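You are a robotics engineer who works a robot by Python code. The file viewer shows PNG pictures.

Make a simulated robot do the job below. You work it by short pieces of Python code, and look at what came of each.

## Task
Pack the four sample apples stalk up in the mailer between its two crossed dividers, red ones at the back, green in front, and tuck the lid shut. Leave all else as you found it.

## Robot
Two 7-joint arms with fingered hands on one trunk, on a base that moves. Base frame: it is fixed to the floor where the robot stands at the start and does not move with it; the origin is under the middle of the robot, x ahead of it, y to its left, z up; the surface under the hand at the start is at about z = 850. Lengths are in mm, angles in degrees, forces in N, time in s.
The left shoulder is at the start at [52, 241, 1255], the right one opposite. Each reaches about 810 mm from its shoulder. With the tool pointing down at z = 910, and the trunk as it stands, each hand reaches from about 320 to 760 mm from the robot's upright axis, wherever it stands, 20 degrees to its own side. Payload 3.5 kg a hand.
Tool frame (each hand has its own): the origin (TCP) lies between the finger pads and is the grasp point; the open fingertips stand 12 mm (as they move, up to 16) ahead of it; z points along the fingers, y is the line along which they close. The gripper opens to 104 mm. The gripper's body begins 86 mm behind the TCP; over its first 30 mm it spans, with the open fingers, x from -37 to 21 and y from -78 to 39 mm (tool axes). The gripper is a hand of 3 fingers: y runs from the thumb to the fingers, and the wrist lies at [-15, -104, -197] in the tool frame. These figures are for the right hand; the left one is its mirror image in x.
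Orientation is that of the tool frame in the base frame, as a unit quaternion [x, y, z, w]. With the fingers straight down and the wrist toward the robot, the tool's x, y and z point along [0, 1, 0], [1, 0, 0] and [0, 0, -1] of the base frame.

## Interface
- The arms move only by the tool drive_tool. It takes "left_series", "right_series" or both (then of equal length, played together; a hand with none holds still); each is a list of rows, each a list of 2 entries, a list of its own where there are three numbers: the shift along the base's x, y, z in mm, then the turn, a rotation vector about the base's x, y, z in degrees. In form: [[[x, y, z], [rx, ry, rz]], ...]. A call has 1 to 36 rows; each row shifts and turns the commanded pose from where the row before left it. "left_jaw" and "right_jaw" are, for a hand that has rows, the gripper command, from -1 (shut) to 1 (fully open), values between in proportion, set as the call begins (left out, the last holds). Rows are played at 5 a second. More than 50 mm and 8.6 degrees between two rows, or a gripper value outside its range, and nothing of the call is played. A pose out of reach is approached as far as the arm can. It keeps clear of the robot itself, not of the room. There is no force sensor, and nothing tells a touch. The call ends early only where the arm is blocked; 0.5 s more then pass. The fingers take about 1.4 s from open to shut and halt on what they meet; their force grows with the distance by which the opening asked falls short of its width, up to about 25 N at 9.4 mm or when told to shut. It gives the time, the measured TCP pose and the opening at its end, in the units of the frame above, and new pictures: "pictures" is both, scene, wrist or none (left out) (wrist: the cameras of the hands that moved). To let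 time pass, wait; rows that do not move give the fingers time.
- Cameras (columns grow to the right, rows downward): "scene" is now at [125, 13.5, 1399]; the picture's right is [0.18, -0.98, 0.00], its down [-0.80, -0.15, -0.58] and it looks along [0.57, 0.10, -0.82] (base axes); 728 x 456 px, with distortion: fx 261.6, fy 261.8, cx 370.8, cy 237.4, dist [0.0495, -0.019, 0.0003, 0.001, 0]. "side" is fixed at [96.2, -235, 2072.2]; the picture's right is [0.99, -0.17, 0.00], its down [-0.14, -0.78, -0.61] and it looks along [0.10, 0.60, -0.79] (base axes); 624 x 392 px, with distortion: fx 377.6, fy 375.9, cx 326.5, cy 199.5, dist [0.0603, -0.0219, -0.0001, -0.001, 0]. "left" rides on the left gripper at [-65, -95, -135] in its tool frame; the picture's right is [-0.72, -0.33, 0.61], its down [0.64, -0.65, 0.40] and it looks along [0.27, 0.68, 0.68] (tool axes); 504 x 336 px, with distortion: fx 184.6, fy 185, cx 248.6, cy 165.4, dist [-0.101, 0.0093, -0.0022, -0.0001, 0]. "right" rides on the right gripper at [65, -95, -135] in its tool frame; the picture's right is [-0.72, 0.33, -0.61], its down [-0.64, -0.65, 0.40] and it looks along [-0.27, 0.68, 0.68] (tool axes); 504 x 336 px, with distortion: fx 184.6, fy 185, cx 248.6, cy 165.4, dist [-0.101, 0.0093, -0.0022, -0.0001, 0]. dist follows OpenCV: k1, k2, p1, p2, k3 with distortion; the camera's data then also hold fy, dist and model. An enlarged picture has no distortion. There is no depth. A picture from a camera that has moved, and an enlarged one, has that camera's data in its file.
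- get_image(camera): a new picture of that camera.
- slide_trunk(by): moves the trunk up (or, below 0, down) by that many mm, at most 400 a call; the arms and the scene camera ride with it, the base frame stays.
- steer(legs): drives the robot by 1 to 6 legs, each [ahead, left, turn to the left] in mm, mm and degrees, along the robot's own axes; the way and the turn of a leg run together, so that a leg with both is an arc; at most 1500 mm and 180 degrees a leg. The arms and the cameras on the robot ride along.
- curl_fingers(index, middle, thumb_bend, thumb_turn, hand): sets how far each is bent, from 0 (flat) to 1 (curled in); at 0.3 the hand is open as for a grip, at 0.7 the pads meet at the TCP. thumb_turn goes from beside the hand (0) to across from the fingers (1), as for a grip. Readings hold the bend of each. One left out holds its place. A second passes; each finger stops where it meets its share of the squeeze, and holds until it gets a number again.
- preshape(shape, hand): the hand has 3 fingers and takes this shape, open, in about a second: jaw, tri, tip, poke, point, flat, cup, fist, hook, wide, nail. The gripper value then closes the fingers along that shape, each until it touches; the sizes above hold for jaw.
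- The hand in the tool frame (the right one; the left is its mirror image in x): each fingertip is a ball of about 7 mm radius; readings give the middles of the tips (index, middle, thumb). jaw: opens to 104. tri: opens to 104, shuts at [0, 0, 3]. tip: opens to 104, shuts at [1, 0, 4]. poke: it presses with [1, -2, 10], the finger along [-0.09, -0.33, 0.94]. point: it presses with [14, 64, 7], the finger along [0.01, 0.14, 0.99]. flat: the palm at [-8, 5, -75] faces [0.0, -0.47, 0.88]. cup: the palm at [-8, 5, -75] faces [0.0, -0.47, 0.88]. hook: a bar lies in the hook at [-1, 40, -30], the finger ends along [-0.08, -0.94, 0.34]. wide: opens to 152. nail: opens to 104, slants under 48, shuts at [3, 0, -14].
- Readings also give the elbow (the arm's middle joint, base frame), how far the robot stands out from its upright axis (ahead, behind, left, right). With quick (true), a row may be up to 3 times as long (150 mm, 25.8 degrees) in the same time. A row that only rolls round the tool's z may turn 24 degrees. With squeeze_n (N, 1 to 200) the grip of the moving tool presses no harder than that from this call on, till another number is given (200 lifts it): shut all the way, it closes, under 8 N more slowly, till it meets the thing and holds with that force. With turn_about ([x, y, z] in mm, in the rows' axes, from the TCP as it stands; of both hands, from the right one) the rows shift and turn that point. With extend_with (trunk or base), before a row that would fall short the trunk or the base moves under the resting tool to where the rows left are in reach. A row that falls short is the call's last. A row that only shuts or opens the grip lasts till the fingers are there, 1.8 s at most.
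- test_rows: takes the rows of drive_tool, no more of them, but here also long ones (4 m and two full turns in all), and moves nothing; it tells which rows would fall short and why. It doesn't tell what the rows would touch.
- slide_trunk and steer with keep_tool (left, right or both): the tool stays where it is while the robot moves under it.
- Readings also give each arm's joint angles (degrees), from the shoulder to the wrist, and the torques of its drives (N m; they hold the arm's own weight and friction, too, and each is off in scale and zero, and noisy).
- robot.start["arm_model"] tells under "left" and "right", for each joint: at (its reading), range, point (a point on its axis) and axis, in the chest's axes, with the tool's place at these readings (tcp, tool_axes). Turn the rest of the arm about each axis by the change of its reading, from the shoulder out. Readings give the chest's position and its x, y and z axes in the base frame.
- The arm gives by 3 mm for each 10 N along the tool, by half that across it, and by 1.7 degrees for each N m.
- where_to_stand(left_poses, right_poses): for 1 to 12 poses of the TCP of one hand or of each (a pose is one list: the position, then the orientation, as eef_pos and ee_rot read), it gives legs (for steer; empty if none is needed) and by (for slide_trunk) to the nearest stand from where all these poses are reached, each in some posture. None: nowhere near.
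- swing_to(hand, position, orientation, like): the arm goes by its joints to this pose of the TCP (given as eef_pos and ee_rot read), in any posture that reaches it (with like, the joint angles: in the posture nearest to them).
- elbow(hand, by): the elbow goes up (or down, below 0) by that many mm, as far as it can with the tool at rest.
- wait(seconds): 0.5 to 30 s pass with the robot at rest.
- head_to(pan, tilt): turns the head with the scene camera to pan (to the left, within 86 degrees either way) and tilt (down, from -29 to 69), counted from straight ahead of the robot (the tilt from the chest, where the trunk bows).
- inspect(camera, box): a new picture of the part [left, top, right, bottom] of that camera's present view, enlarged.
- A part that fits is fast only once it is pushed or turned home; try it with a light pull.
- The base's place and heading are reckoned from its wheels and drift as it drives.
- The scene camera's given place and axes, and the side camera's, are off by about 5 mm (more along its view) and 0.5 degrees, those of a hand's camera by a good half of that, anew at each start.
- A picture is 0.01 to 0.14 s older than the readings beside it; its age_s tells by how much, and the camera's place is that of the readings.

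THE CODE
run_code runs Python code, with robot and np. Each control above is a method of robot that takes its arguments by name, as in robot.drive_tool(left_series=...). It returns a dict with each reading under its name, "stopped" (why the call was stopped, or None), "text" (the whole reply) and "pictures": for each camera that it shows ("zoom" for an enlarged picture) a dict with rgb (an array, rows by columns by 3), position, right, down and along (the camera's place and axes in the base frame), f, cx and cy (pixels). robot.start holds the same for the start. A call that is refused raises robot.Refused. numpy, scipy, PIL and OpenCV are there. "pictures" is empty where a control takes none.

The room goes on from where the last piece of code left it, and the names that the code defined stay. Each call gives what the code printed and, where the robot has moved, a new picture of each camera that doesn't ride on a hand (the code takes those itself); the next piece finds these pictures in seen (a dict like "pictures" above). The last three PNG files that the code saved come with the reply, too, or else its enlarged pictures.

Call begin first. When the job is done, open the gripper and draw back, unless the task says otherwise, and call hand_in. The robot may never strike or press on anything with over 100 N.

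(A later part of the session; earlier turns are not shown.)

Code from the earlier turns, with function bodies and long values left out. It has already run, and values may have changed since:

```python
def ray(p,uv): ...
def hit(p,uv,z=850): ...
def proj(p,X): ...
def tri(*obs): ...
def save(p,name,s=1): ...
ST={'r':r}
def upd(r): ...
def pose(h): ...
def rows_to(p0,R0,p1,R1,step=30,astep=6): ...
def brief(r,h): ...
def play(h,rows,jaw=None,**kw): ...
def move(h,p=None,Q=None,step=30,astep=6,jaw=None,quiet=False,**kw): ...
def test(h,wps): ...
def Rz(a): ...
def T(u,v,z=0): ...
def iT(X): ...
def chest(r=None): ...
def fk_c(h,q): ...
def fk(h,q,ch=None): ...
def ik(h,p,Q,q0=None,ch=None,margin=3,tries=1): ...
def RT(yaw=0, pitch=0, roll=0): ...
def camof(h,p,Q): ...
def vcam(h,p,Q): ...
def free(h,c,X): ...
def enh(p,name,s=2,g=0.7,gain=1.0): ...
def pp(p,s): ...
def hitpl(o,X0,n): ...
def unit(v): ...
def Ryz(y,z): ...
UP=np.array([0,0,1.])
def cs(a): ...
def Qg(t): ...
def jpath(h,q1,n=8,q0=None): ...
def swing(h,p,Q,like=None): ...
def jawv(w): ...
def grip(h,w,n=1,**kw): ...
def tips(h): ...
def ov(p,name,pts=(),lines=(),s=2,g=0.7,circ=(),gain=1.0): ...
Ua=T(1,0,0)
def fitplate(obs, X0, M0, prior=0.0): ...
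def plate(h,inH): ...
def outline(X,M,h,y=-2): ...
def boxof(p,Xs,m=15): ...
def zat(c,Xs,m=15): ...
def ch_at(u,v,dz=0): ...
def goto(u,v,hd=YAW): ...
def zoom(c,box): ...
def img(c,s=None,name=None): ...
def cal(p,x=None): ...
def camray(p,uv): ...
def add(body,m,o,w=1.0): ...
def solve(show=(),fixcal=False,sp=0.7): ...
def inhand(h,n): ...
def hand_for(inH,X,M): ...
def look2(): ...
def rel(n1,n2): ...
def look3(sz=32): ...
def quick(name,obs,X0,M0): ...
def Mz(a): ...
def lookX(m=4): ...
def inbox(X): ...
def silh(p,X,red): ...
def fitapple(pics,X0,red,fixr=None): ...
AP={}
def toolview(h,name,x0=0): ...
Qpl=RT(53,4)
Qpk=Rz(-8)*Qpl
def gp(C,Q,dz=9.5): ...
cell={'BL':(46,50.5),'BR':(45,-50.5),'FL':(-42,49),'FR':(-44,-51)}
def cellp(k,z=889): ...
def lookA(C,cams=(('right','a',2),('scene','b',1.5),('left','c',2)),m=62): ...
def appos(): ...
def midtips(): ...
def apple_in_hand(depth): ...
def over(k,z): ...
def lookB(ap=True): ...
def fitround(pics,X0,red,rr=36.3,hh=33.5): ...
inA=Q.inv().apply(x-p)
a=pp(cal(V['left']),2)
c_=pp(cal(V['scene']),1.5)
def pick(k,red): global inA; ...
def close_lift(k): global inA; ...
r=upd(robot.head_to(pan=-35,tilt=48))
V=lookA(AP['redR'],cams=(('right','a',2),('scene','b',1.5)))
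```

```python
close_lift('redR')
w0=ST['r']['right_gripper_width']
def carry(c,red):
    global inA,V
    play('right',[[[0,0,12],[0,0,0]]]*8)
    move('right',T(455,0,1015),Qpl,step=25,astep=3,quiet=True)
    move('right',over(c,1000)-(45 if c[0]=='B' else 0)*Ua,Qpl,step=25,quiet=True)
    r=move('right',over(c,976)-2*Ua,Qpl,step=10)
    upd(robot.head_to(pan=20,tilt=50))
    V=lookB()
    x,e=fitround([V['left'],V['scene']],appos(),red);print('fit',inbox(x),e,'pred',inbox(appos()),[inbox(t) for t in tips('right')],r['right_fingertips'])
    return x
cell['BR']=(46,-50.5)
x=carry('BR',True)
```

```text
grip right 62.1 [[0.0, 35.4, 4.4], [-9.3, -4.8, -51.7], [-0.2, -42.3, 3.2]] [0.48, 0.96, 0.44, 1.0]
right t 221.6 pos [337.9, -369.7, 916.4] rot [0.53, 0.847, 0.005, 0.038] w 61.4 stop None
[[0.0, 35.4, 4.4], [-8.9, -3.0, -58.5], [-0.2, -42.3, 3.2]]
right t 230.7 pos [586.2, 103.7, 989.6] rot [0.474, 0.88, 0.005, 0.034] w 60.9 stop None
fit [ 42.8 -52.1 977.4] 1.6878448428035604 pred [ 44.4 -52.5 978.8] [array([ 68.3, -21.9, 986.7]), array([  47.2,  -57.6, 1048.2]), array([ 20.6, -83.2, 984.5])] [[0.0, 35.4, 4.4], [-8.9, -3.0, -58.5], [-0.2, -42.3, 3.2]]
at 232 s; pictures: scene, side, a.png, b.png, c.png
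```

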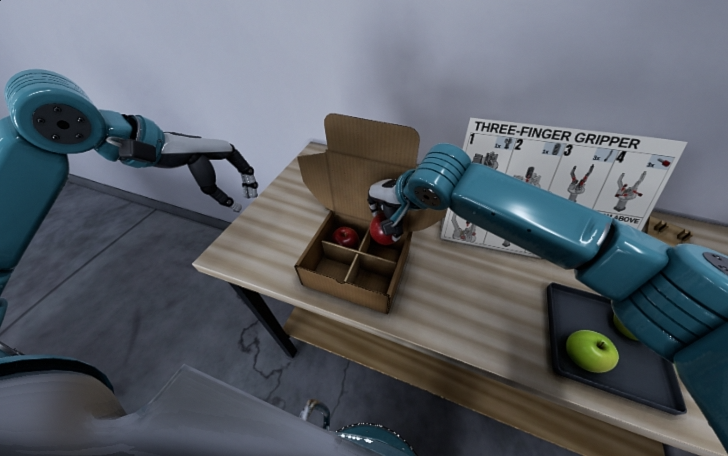

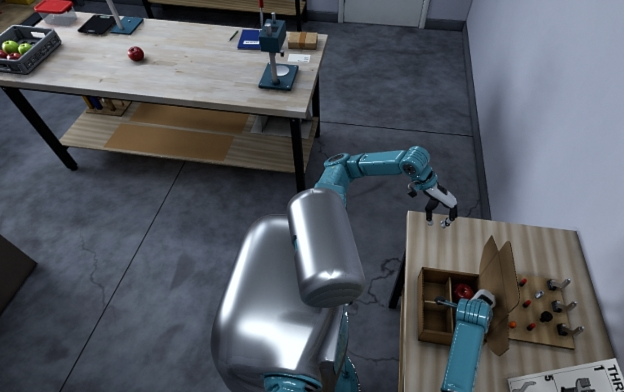

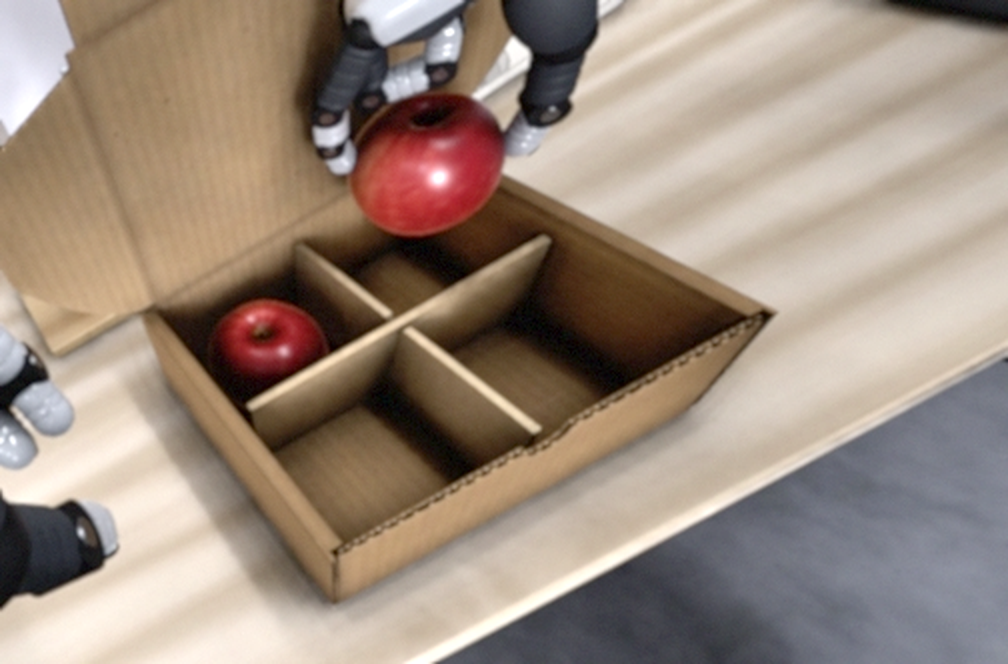

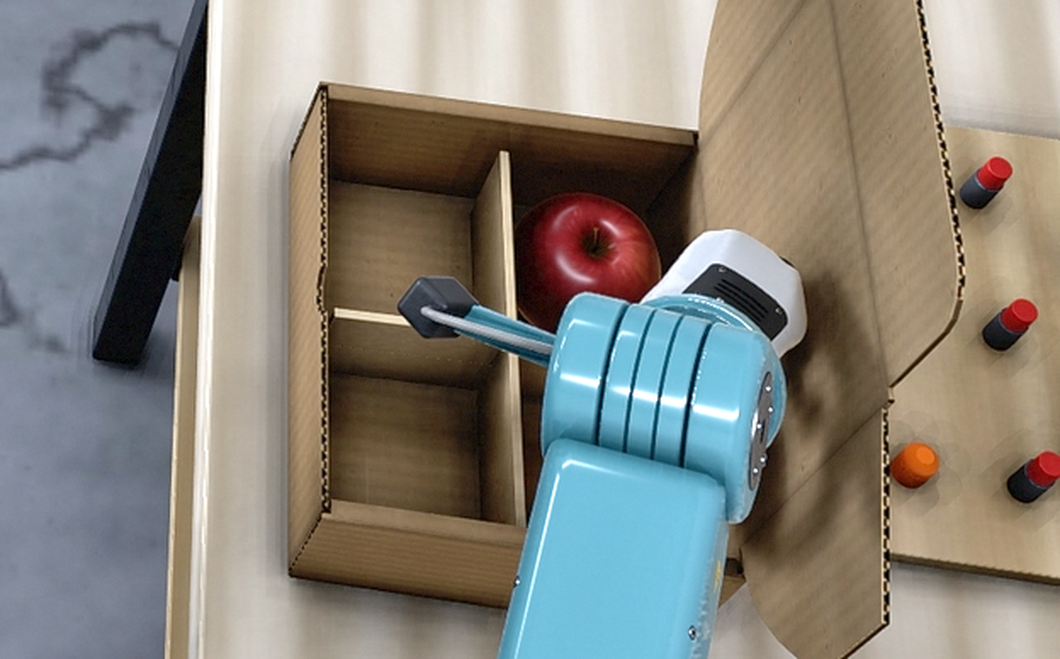

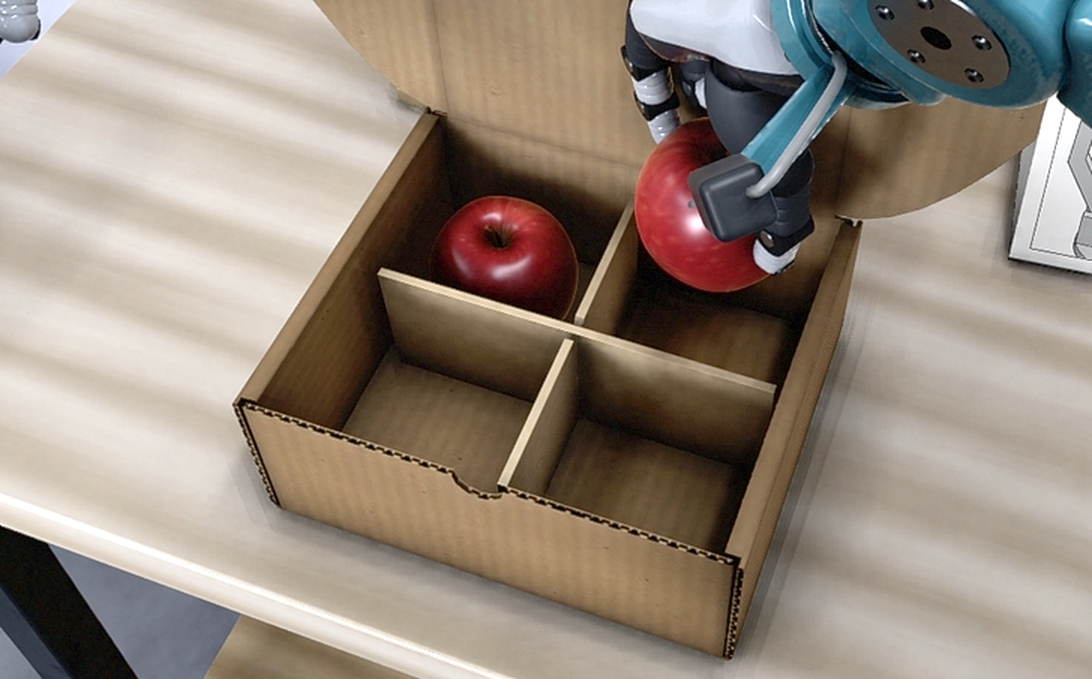

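```python
def down(c,x,zend=887.5):
    global inA
    p,Q=pose('right');inA=Q.inv().apply((x+appos())/2*[1,1,0]+x*[0,0,1]-p)
    move('right',over(c,950),Qpl,step=8,quiet=True)
    p=pose('right')[0];r=move('right',p+(over(c,905)-p)*[.6,.6,1],Qpl,step=7)
    print(inbox(appos()),[inbox(t) for t in tips('right')])
    p=pose('right')[0];r=move('right',p+(over(c,zend)-p)*[.5,.5,1],Qpl,step=3.5)
    print(r['right_fingertips'],r['right_bend'],inbox(appos()),[inbox(t) for t in tips('right')])
def release(di=.038,dt=.022):
    b=ST['r']['right_bend']
    r=upd(robot.curl_fingers(hand='right',index=b[0]-di,thumb_bend=b[2]-dt))
    print(r['right_fingertips'],r['right_bend'],r['right_gripper_width'],[inbox(t) for t in tips('right')])
cell['BR']=(46,-49)
down('BR',x)
release()
V=lookB()
```

```text
right t 235.4 pos [589.0, 106.5, 917.2] rot [0.47, 0.882, 0.006, 0.035] w 60.7 stop None
[ 45.4 -48.7 905.1] [array([ 69.8, -18.1, 914.4]), array([ 49. , -53.9, 975.9]), array([ 22.6, -79.7, 912.2])]
right t 237.4 pos [589.0, 107.7, 900.3] rot [0.471, 0.881, 0.005, 0.034] w 60.6 stop None
[[0.0, 35.4, 4.4], [-8.9, -3.0, -58.5], [-0.2, -42.3, 3.2]] [0.48, 1.0, 0.44, 1.0] [ 44.9 -47.6 888.2] [array([ 69.5, -17. , 897.4]), array([ 48.7, -52.7, 959. ]), array([ 22.1, -78.5, 895.4])]
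[[4.3, 40.8, 4.3], [-8.9, -3.0, -58.5], [-1.7, -46.0, 3.4]] [0.44, 1.0, 0.41, 1.0] 72.4 [array([ 69.7, -10. , 897. ]), array([ 49.1, -52.6, 958.6]), array([ 21.3, -82.3, 894.8])]
at 238 s; pictures: scene, side, a.png, b.png, c.png
```

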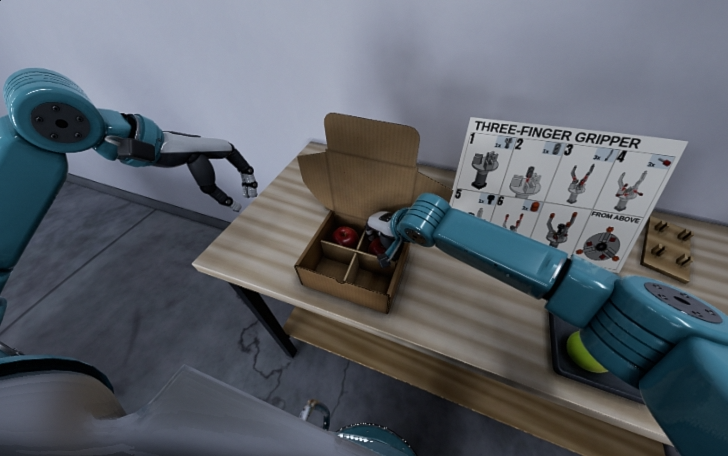

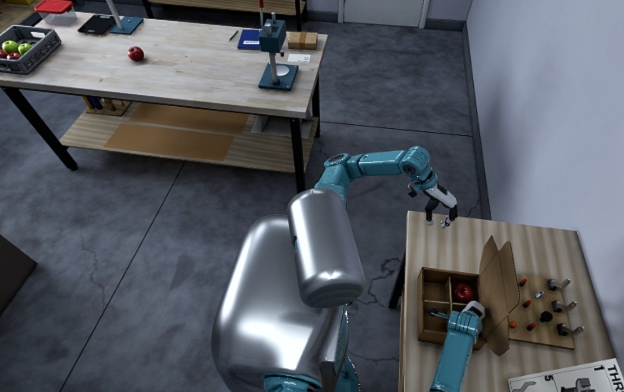

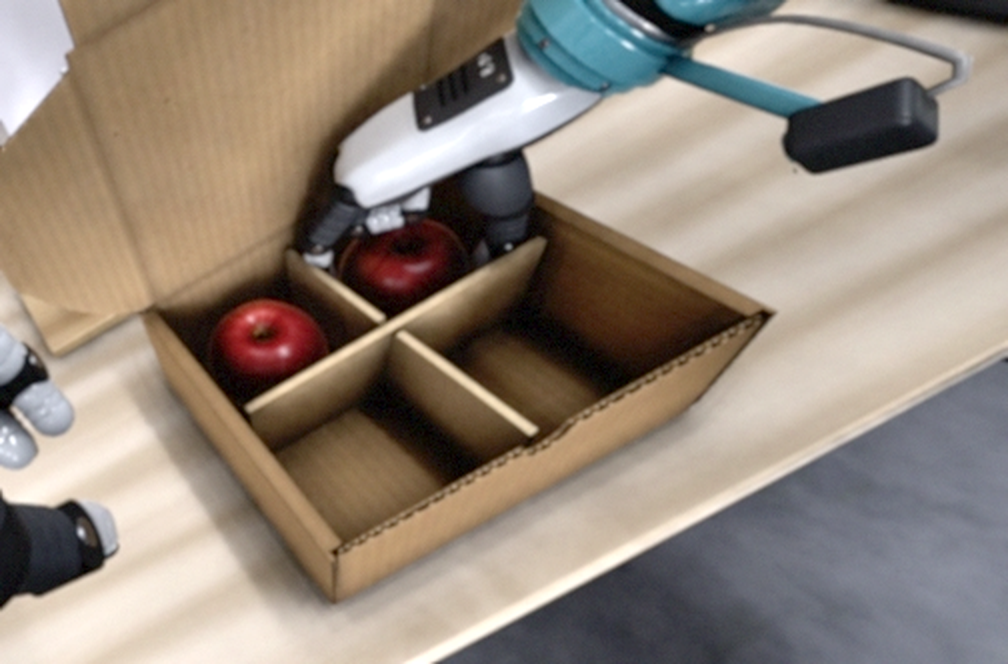

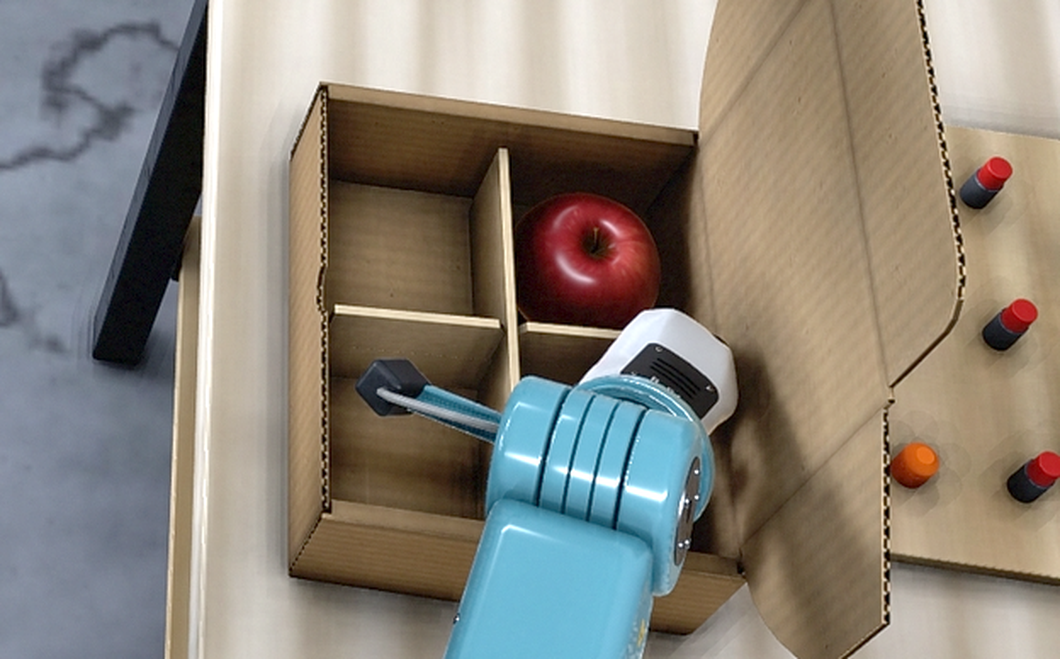

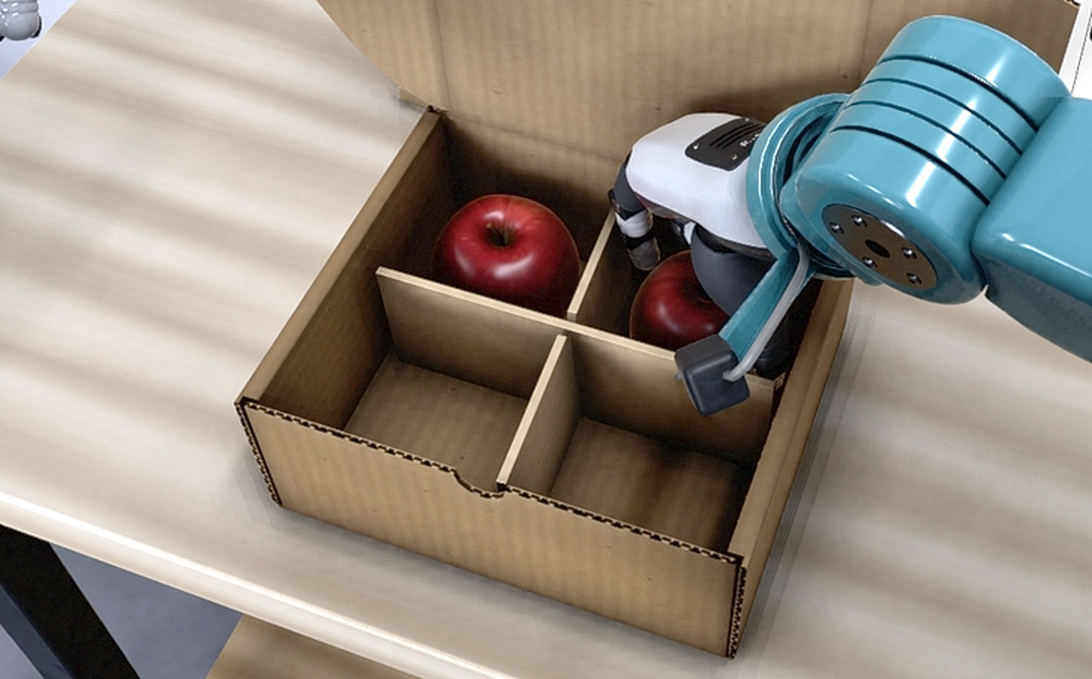

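```python
def out(back=True):
    r=play('right',[[[0,0,4],[0,0,0]]]*7+[[[0,0,12],[0,0,0]]]*4);brief(r,'right')
    if back: move('right',pose('right')[0]-45*Ua+25*UP,Qpl,step=20,quiet=True)
r=play('right',[[[0,0,3],[0,0,0]]]*5)
z=zat('left',[cellp('BR',889)+T(a,b,c) for a in(-60,60) for b in(-60,60) for c in(-20,60)],1);enh(z,'d')
r=play('right',[[[0,0,6],[0,0,0]]]*4+[[[0,0,12],[0,0,0]]]*3)
z=zat('left',[cellp('BR',889)+T(a,b,c) for a in(-60,60) for b in(-60,60) for c in(-20,60)],1);enh(z,'e')
```

```text
at 242 s; pictures: scene, side, d.png, e.png
```

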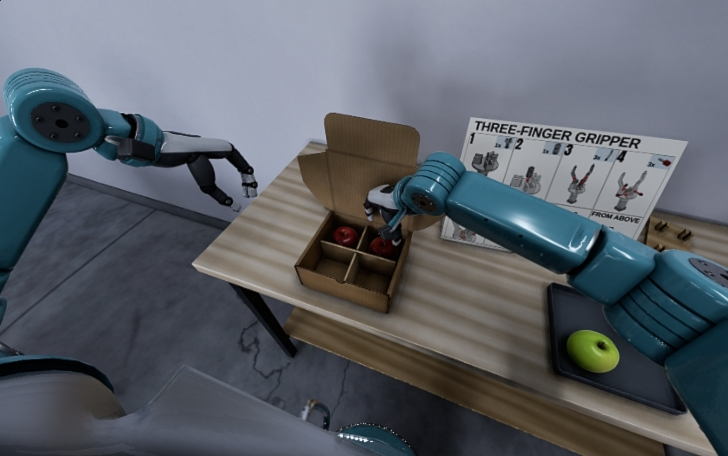

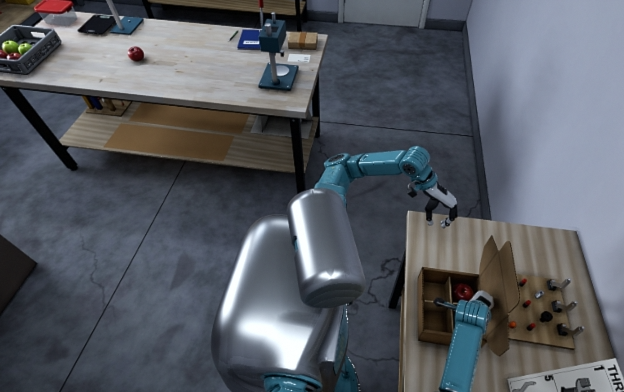

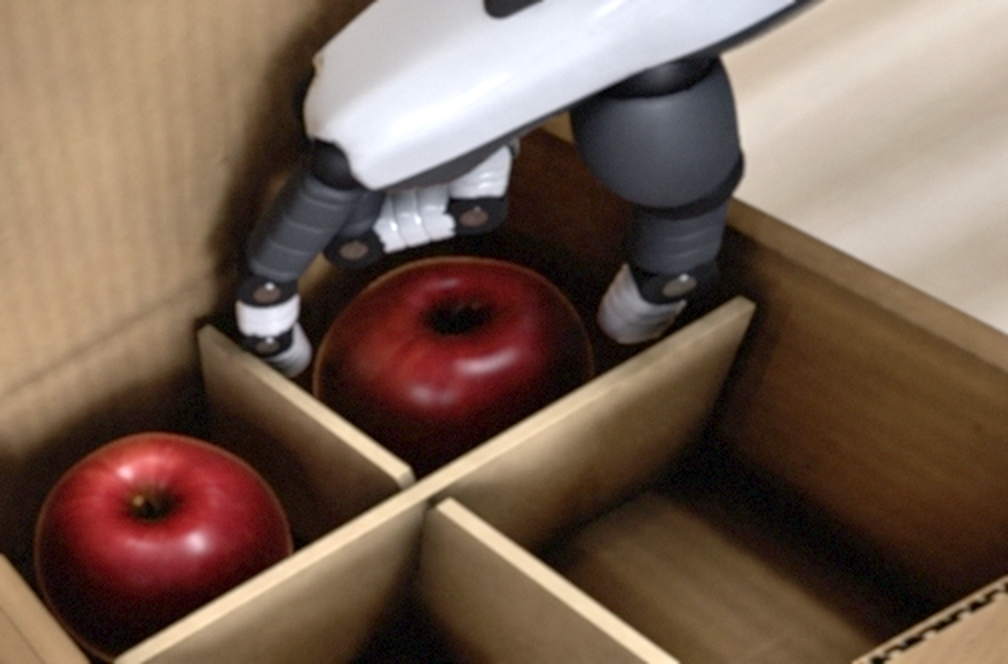

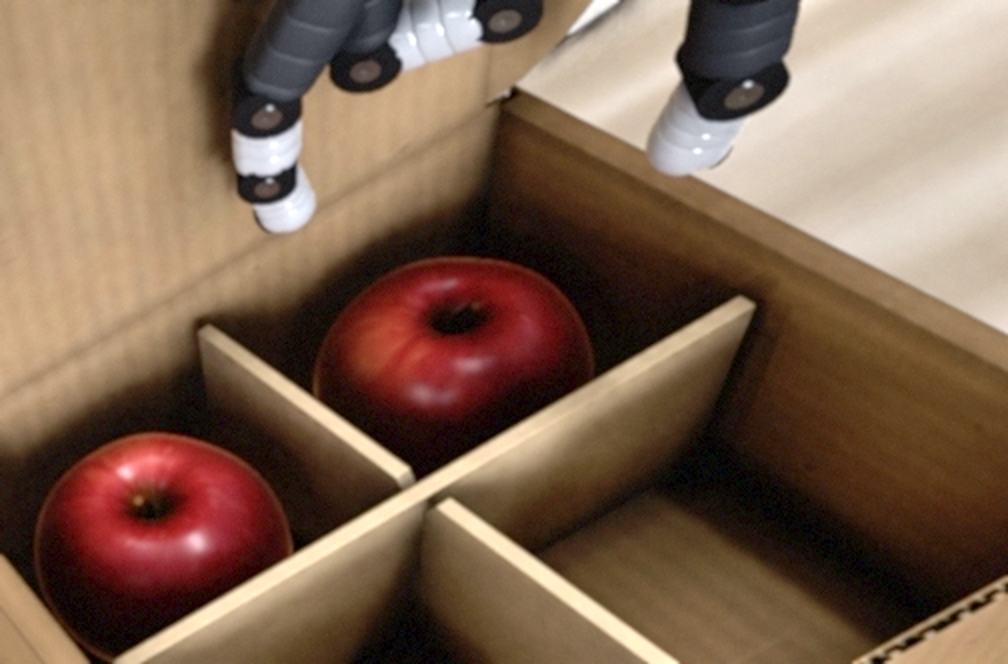

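```python
r=move('right',pose('right')[0]-45*Ua+30*UP,Qpl,step=20)
r=move('right',T(450,-60,1020),Qpk,step=35)
V0=lookB()
pick('grL',False)
r=upd(robot.head_to(pan=-35,tilt=48))
V=lookA(AP['grL'],cams=(('scene','b',1.5),))
```

```text
right t 242.6 pos [546.3, 120.6, 1002.0] rot [0.471, 0.881, 0.005, 0.034] w 71.5 stop None
right t 245.3 pos [406.2, -204.7, 1021.0] rot [0.53, 0.847, 0.003, 0.033] w 71.5 stop None
grip right 94.3 [[1.1, 54.6, 3.5], [-9.1, -3.8, -46.6], [0.0, -55.4, 2.8]] [0.33, 0.93, 0.33, 0.98]
right t 251.5 pos [368.7, -277.0, 899.3] rot [0.531, 0.846, 0.003, 0.036] w 94.5 stop None
off [-0.2  0.9 -0.1]
at 253 s; pictures: scene, side, a.png, c.png, b.png
```

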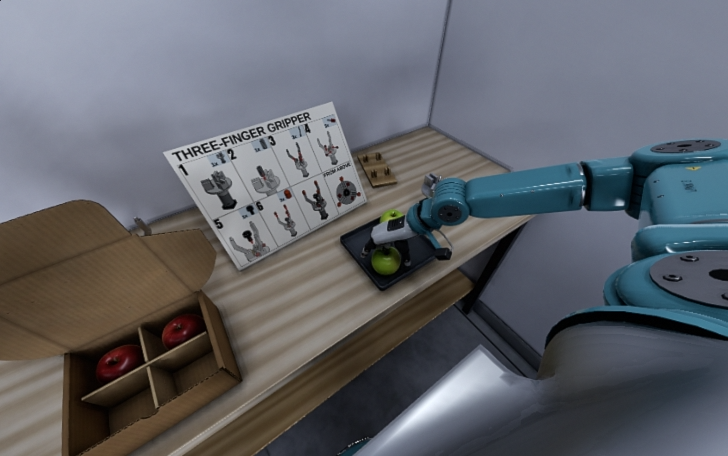

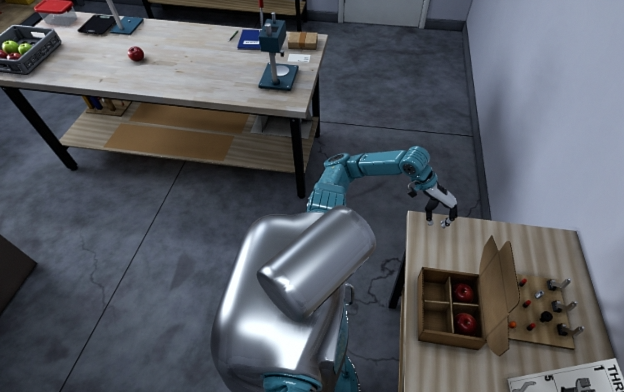

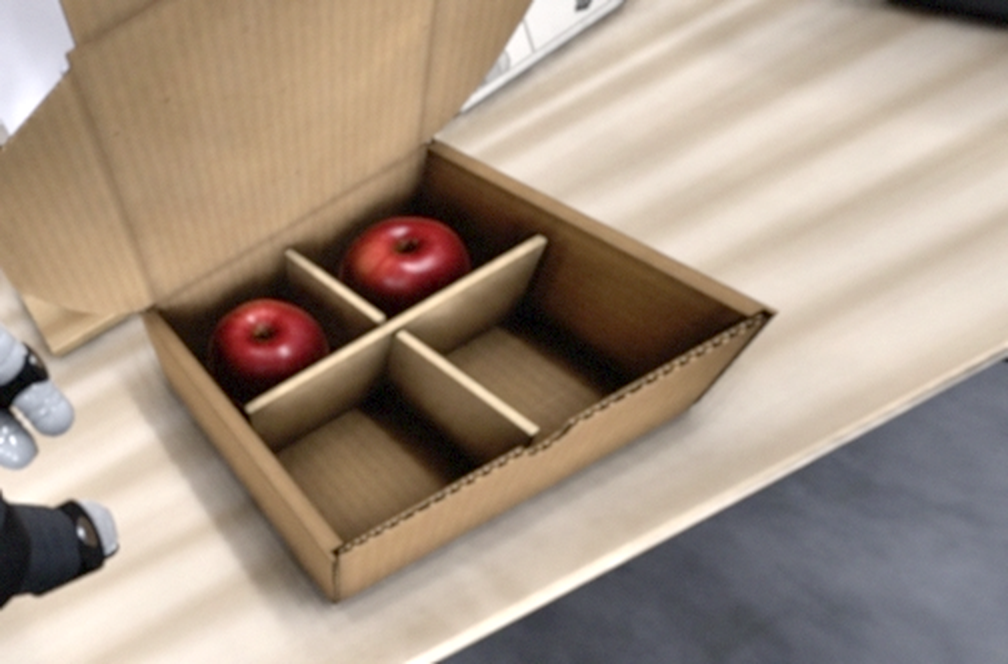

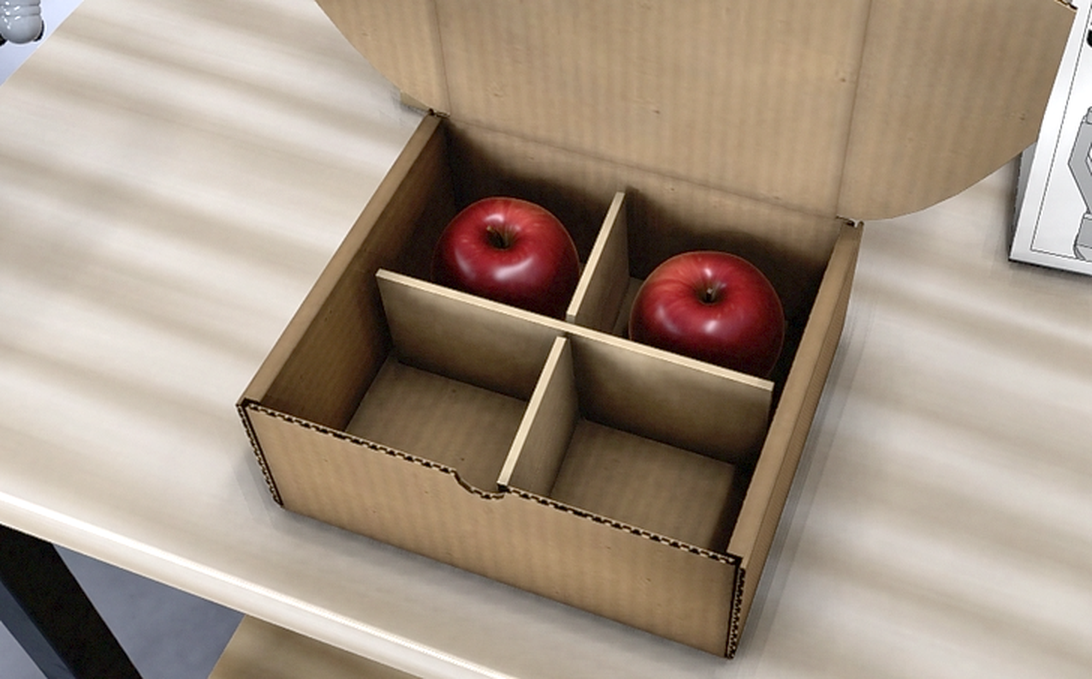

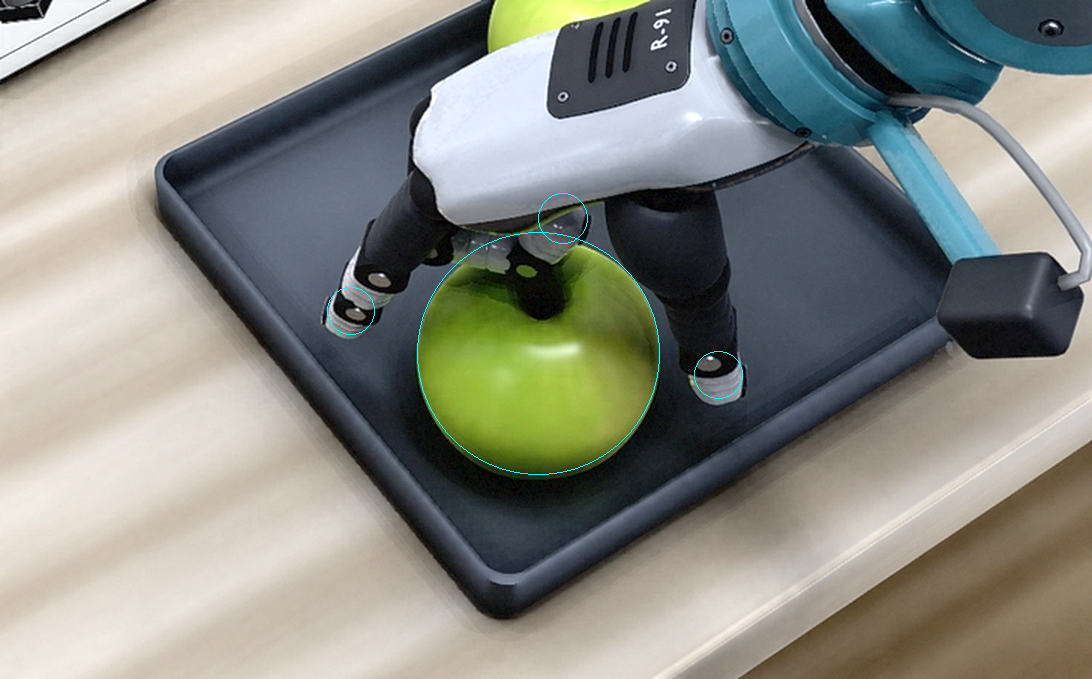

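```python
a=pp(cal(V0['left']),2);c_=pp(cal(V0['scene']),1.5)
for k,o in dict(D1L=[a(246,407),c_(378,273)],D1R=[a(544,238),c_(773,386)],D2f=[a(289,251),c_(622,193)],D2n=[a(536,431),c_(503,484)]).items():
    X,e=tri(*o);print(k,inbox(X),e)
close_lift('grL')
cell['FL']=(-41.5,49)
x=carry('FL',False)
```

```text
D1L [ -0.4  93.4 924.5] [1.6, 1.6]
D1R [ -0.4 -91.5 926.4] [0.9, 0.9]
D2f [ 81.9   7.2 925.1] [0.8, 0.8]
D2n [-82.7  -3.7 925.8] [0.7, 0.7]
grip right 62.9 [[-0.3, 36.8, 4.0], [-8.8, -3.7, -53.3], [0.4, -41.5, 3.2]] [0.48, 0.97, 0.44, 1.0]
right t 256.2 pos [369.7, -278.2, 916.4] rot [0.531, 0.846, 0.002, 0.037] w 62.1 stop None
[[-0.3, 36.8, 4.0], [-8.9, -3.0, -58.0], [0.4, -41.5, 3.2]]
right t 264.9 pos [534.5, 224.8, 987.4] rot [0.47, 0.882, 0.004, 0.033] w 61.6 stop None
fit [-43.2  47.4 973.1] 0.4334793176063343 pred [-42.7  46.8 976.8] [array([-20.8,  76.2, 984.7]), array([ -40.1,   41. , 1045.7]), array([-66.8,  16. , 982.7])] [[0.7, 34.3, 4.1], [-8.9, -3.0, -58.0], [0.4, -41.5, 3.2]]
at 267 s; pictures: scene, side, a.png, b.png, c.png
```

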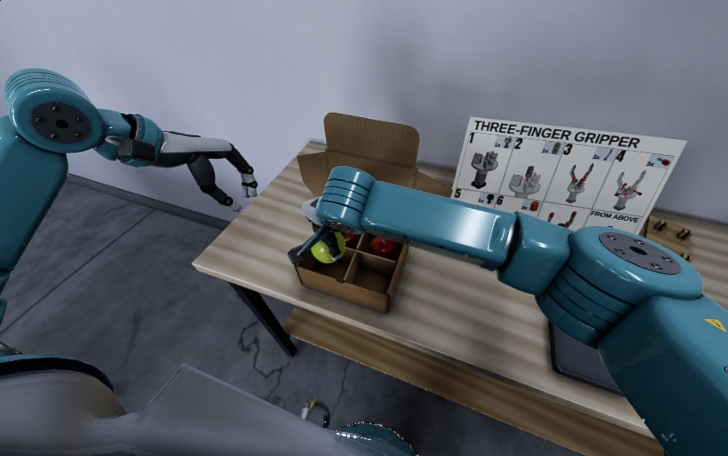

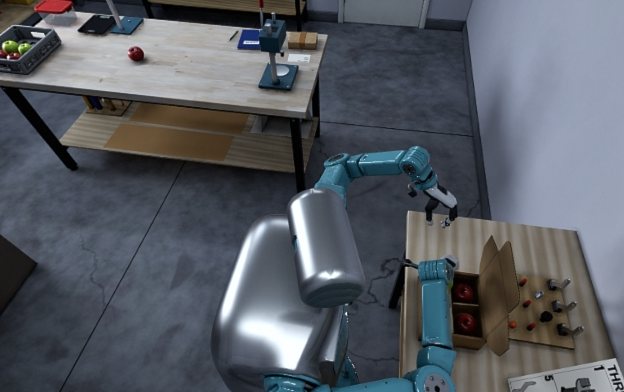

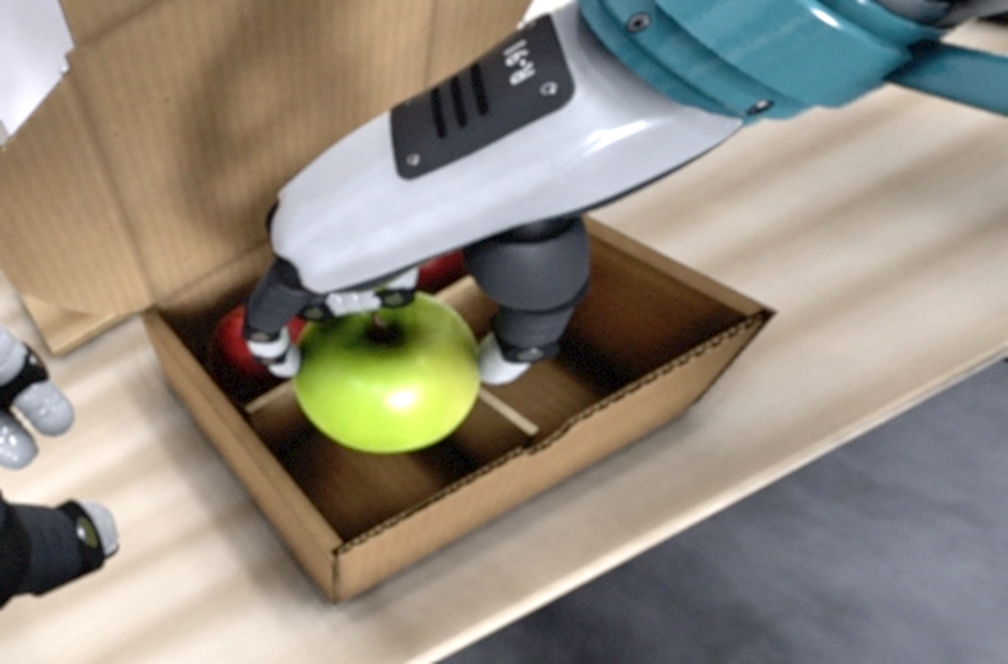

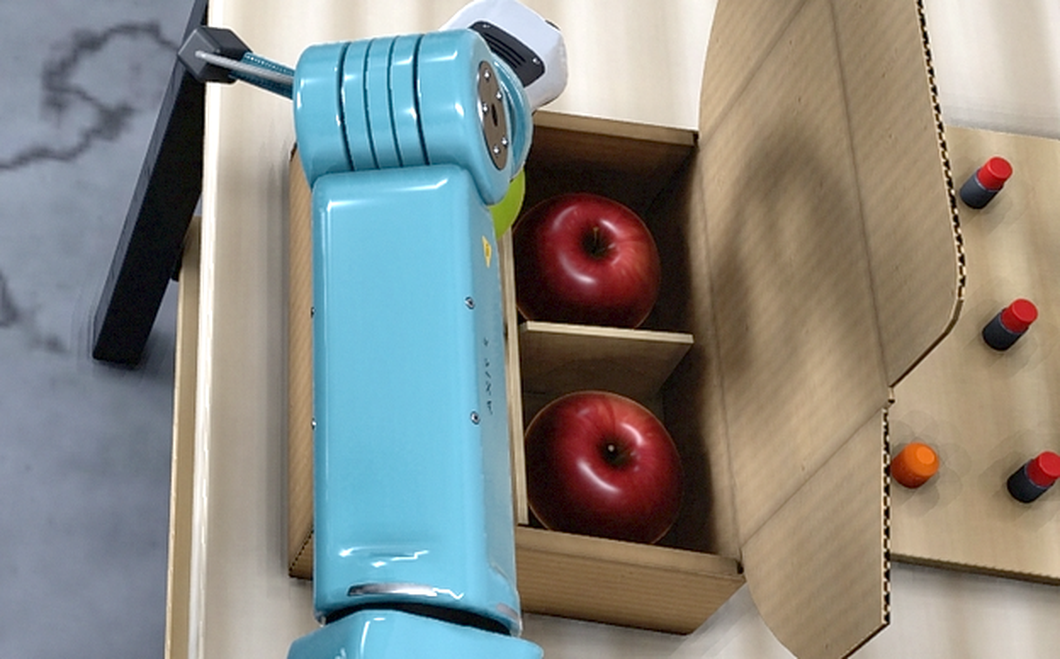

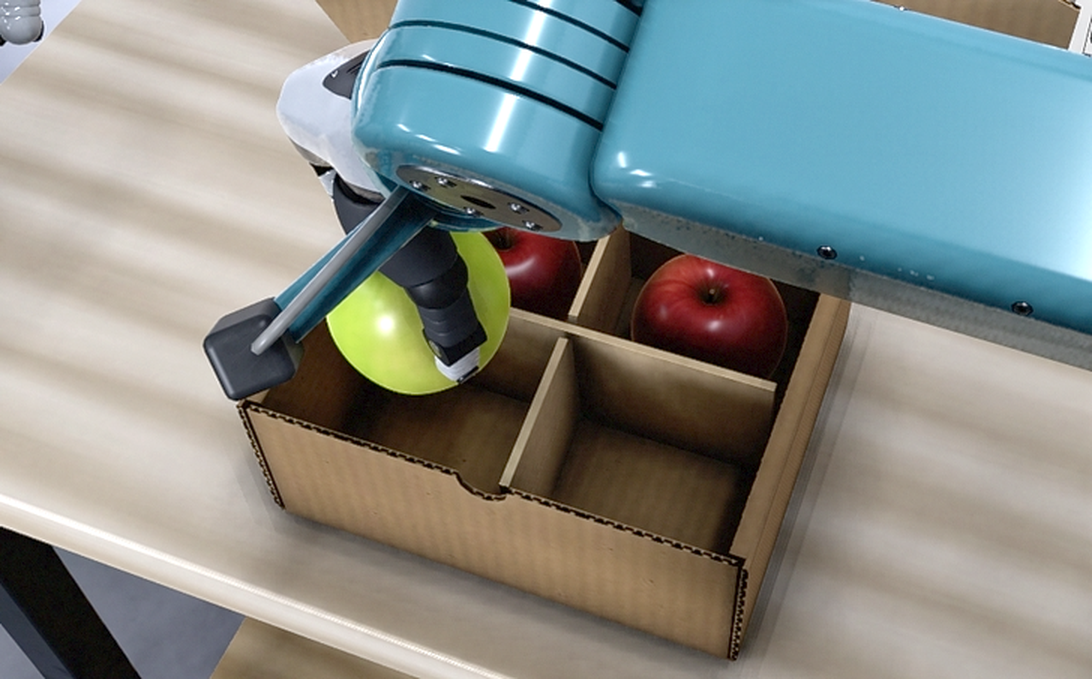

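```python
cell['FL']=(-43,50)
down('FL',x)
release(.04,.026)
out(False)
r=move('right',T(430,200,1020),Qpl,step=30)
r=move('right',T(470,-80,1020),Qpk,step=35)
V0=lookB()
pick('grR',False)
r=upd(robot.head_to(pan=-35,tilt=48))
V=lookA(AP['grR'],cams=(('scene','b',1.5),))
```

```text
right t 269.4 pos [536.0, 228.6, 919.1] rot [0.471, 0.881, 0.005, 0.036] w 61.4 stop None
[-42.5  51.3 904.7] [array([-20.4,  80.4, 916.4]), array([-40.1,  45.2, 977.3]), array([-65.8,  19.9, 913.7])]
right t 270.7 pos [532.9, 227.8, 903.0] rot [0.471, 0.881, 0.005, 0.036] w 61.4 stop None
[[0.7, 34.3, 4.1], [-8.9, -3.0, -58.0], [-0.4, -41.4, 3.7]] [0.48, 1.0, 0.44, 1.0] [-45.2  49.6 888.6] [array([-23. ,  78.7, 900.3]), array([-42.8,  43.4, 961.2]), array([-68.4,  18.1, 897.6])]
[[8.6, 39.6, 3.7], [-8.9, -3.0, -58.0], [-1.6, -45.8, 3.7]] [0.44, 1.0, 0.41, 1.0] 70.9 [array([-24.9,  87.9, 900.7]), array([-41.6,  43.6, 961.4]), array([-69. ,  14.1, 897.6])]
right t 274.6 pos [534.0, 227.7, 979.7] rot [0.471, 0.881, 0.005, 0.036] w 71.4 stop None
right t 276.5 pos [470.7, 48.8, 1019.0] rot [0.471, 0.881, 0.005, 0.036] w 71.4 stop None
right t 278.8 pos [417.8, -229.0, 1021.3] rot [0.528, 0.849, 0.007, 0.035] w 71.4 stop None
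grip right 95.3 [[1.8, 55.2, 4.0], [-9.0, -4.4, -48.2], [-0.3, -55.0, 3.1]] [0.33, 0.93, 0.33, 0.98]
right t 284.6 pos [429.7, -399.2, 898.6] rot [0.529, 0.848, 0.003, 0.036] w 95.2 stop None
off [ 0.3  1.2 -0.8]
at 286 s; pictures: scene, side, a.png, c.png, b.png
```

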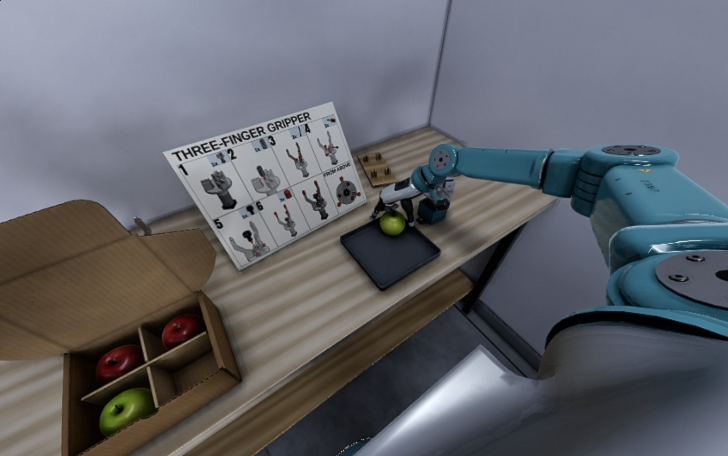

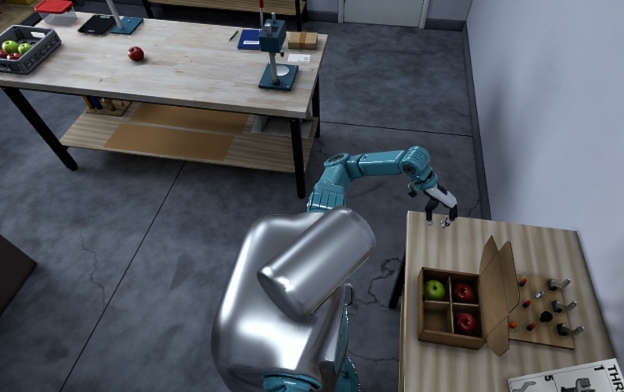

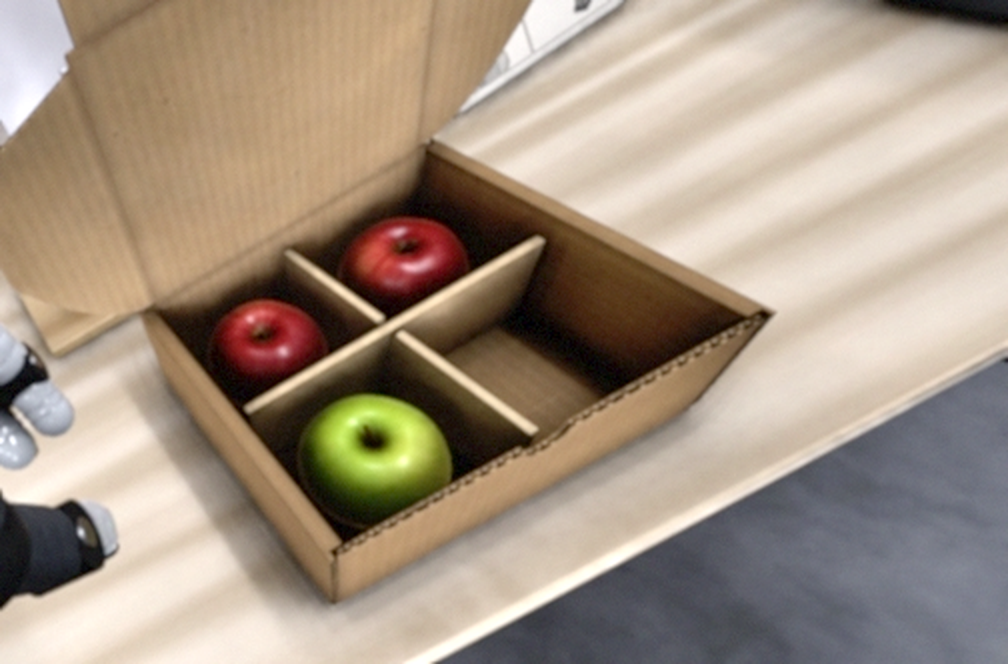

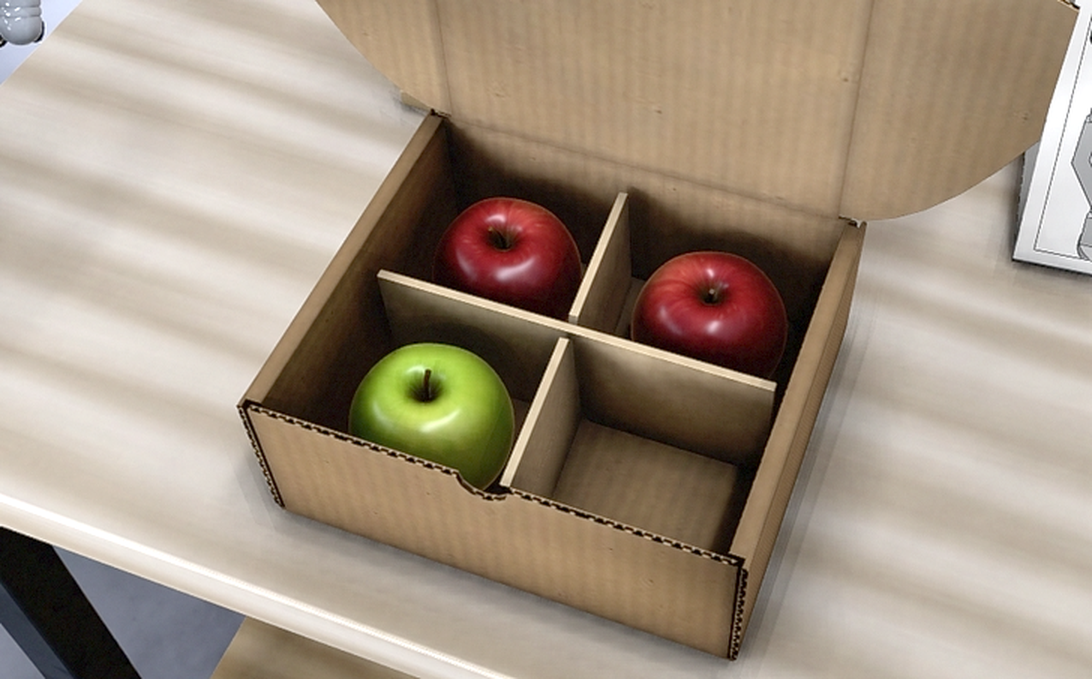

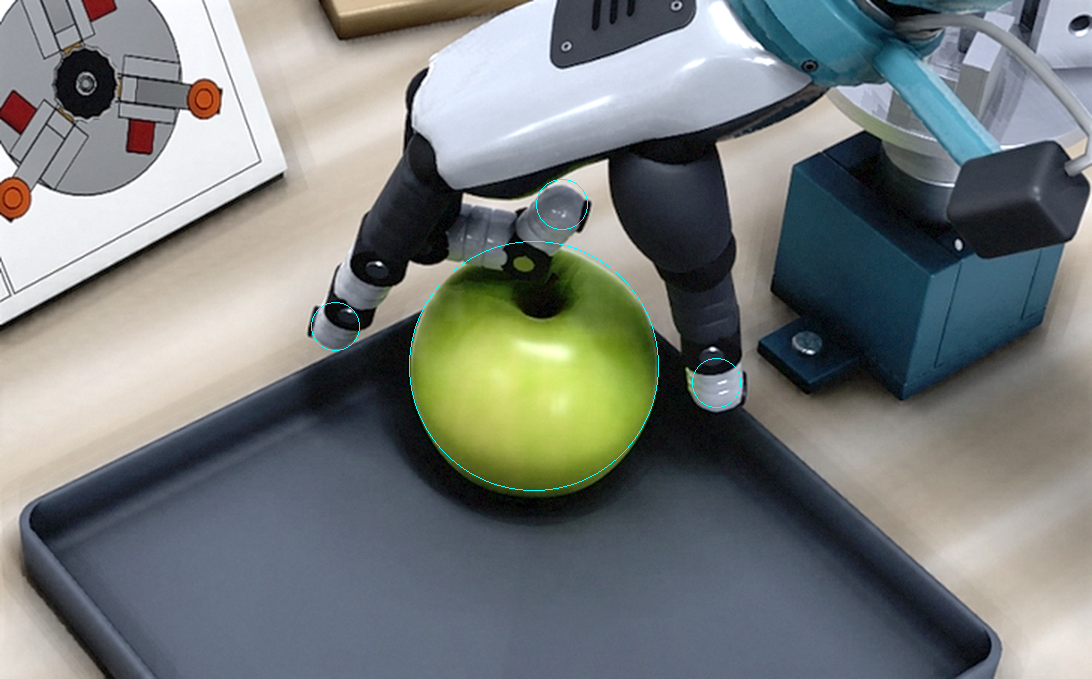

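```python
close_lift('grR')
cell['FR']=(-41.5,-51)
x=carry('FR',False)
```

```text
grip right 72.3 [[-0.1, 42.8, 6.7], [-8.4, -4.1, -55.2], [0.1, -34.9, 3.2]] [0.41, 0.98, 0.46, 1.0]
right t 289.4 pos [430.7, -400.3, 914.6] rot [0.53, 0.848, 0.003, 0.036] w 68.2 stop None
[[-0.4, 42.9, 4.9], [-9.0, -3.7, -58.2], [1.0, -33.8, 3.3]]
right t 298.1 pos [497.2, 130.4, 985.4] rot [0.469, 0.883, 0.005, 0.036] w 66.3 stop None
fit [-46.9 -37.8 990.8] 0.3735776966418882 pred [-43.9 -49.5 975.9] [array([-20.3, -18. , 981.8]), array([ -45. ,  -59.7, 1044.6]), array([-68.5, -79.2, 980.3])] [[0.3, 43.3, 5.4], [-9.2, -2.1, -58.9], [-0.9, -33.5, 3.4]]
at 300 s; pictures: scene, side, a.png, b.png, c.png
```

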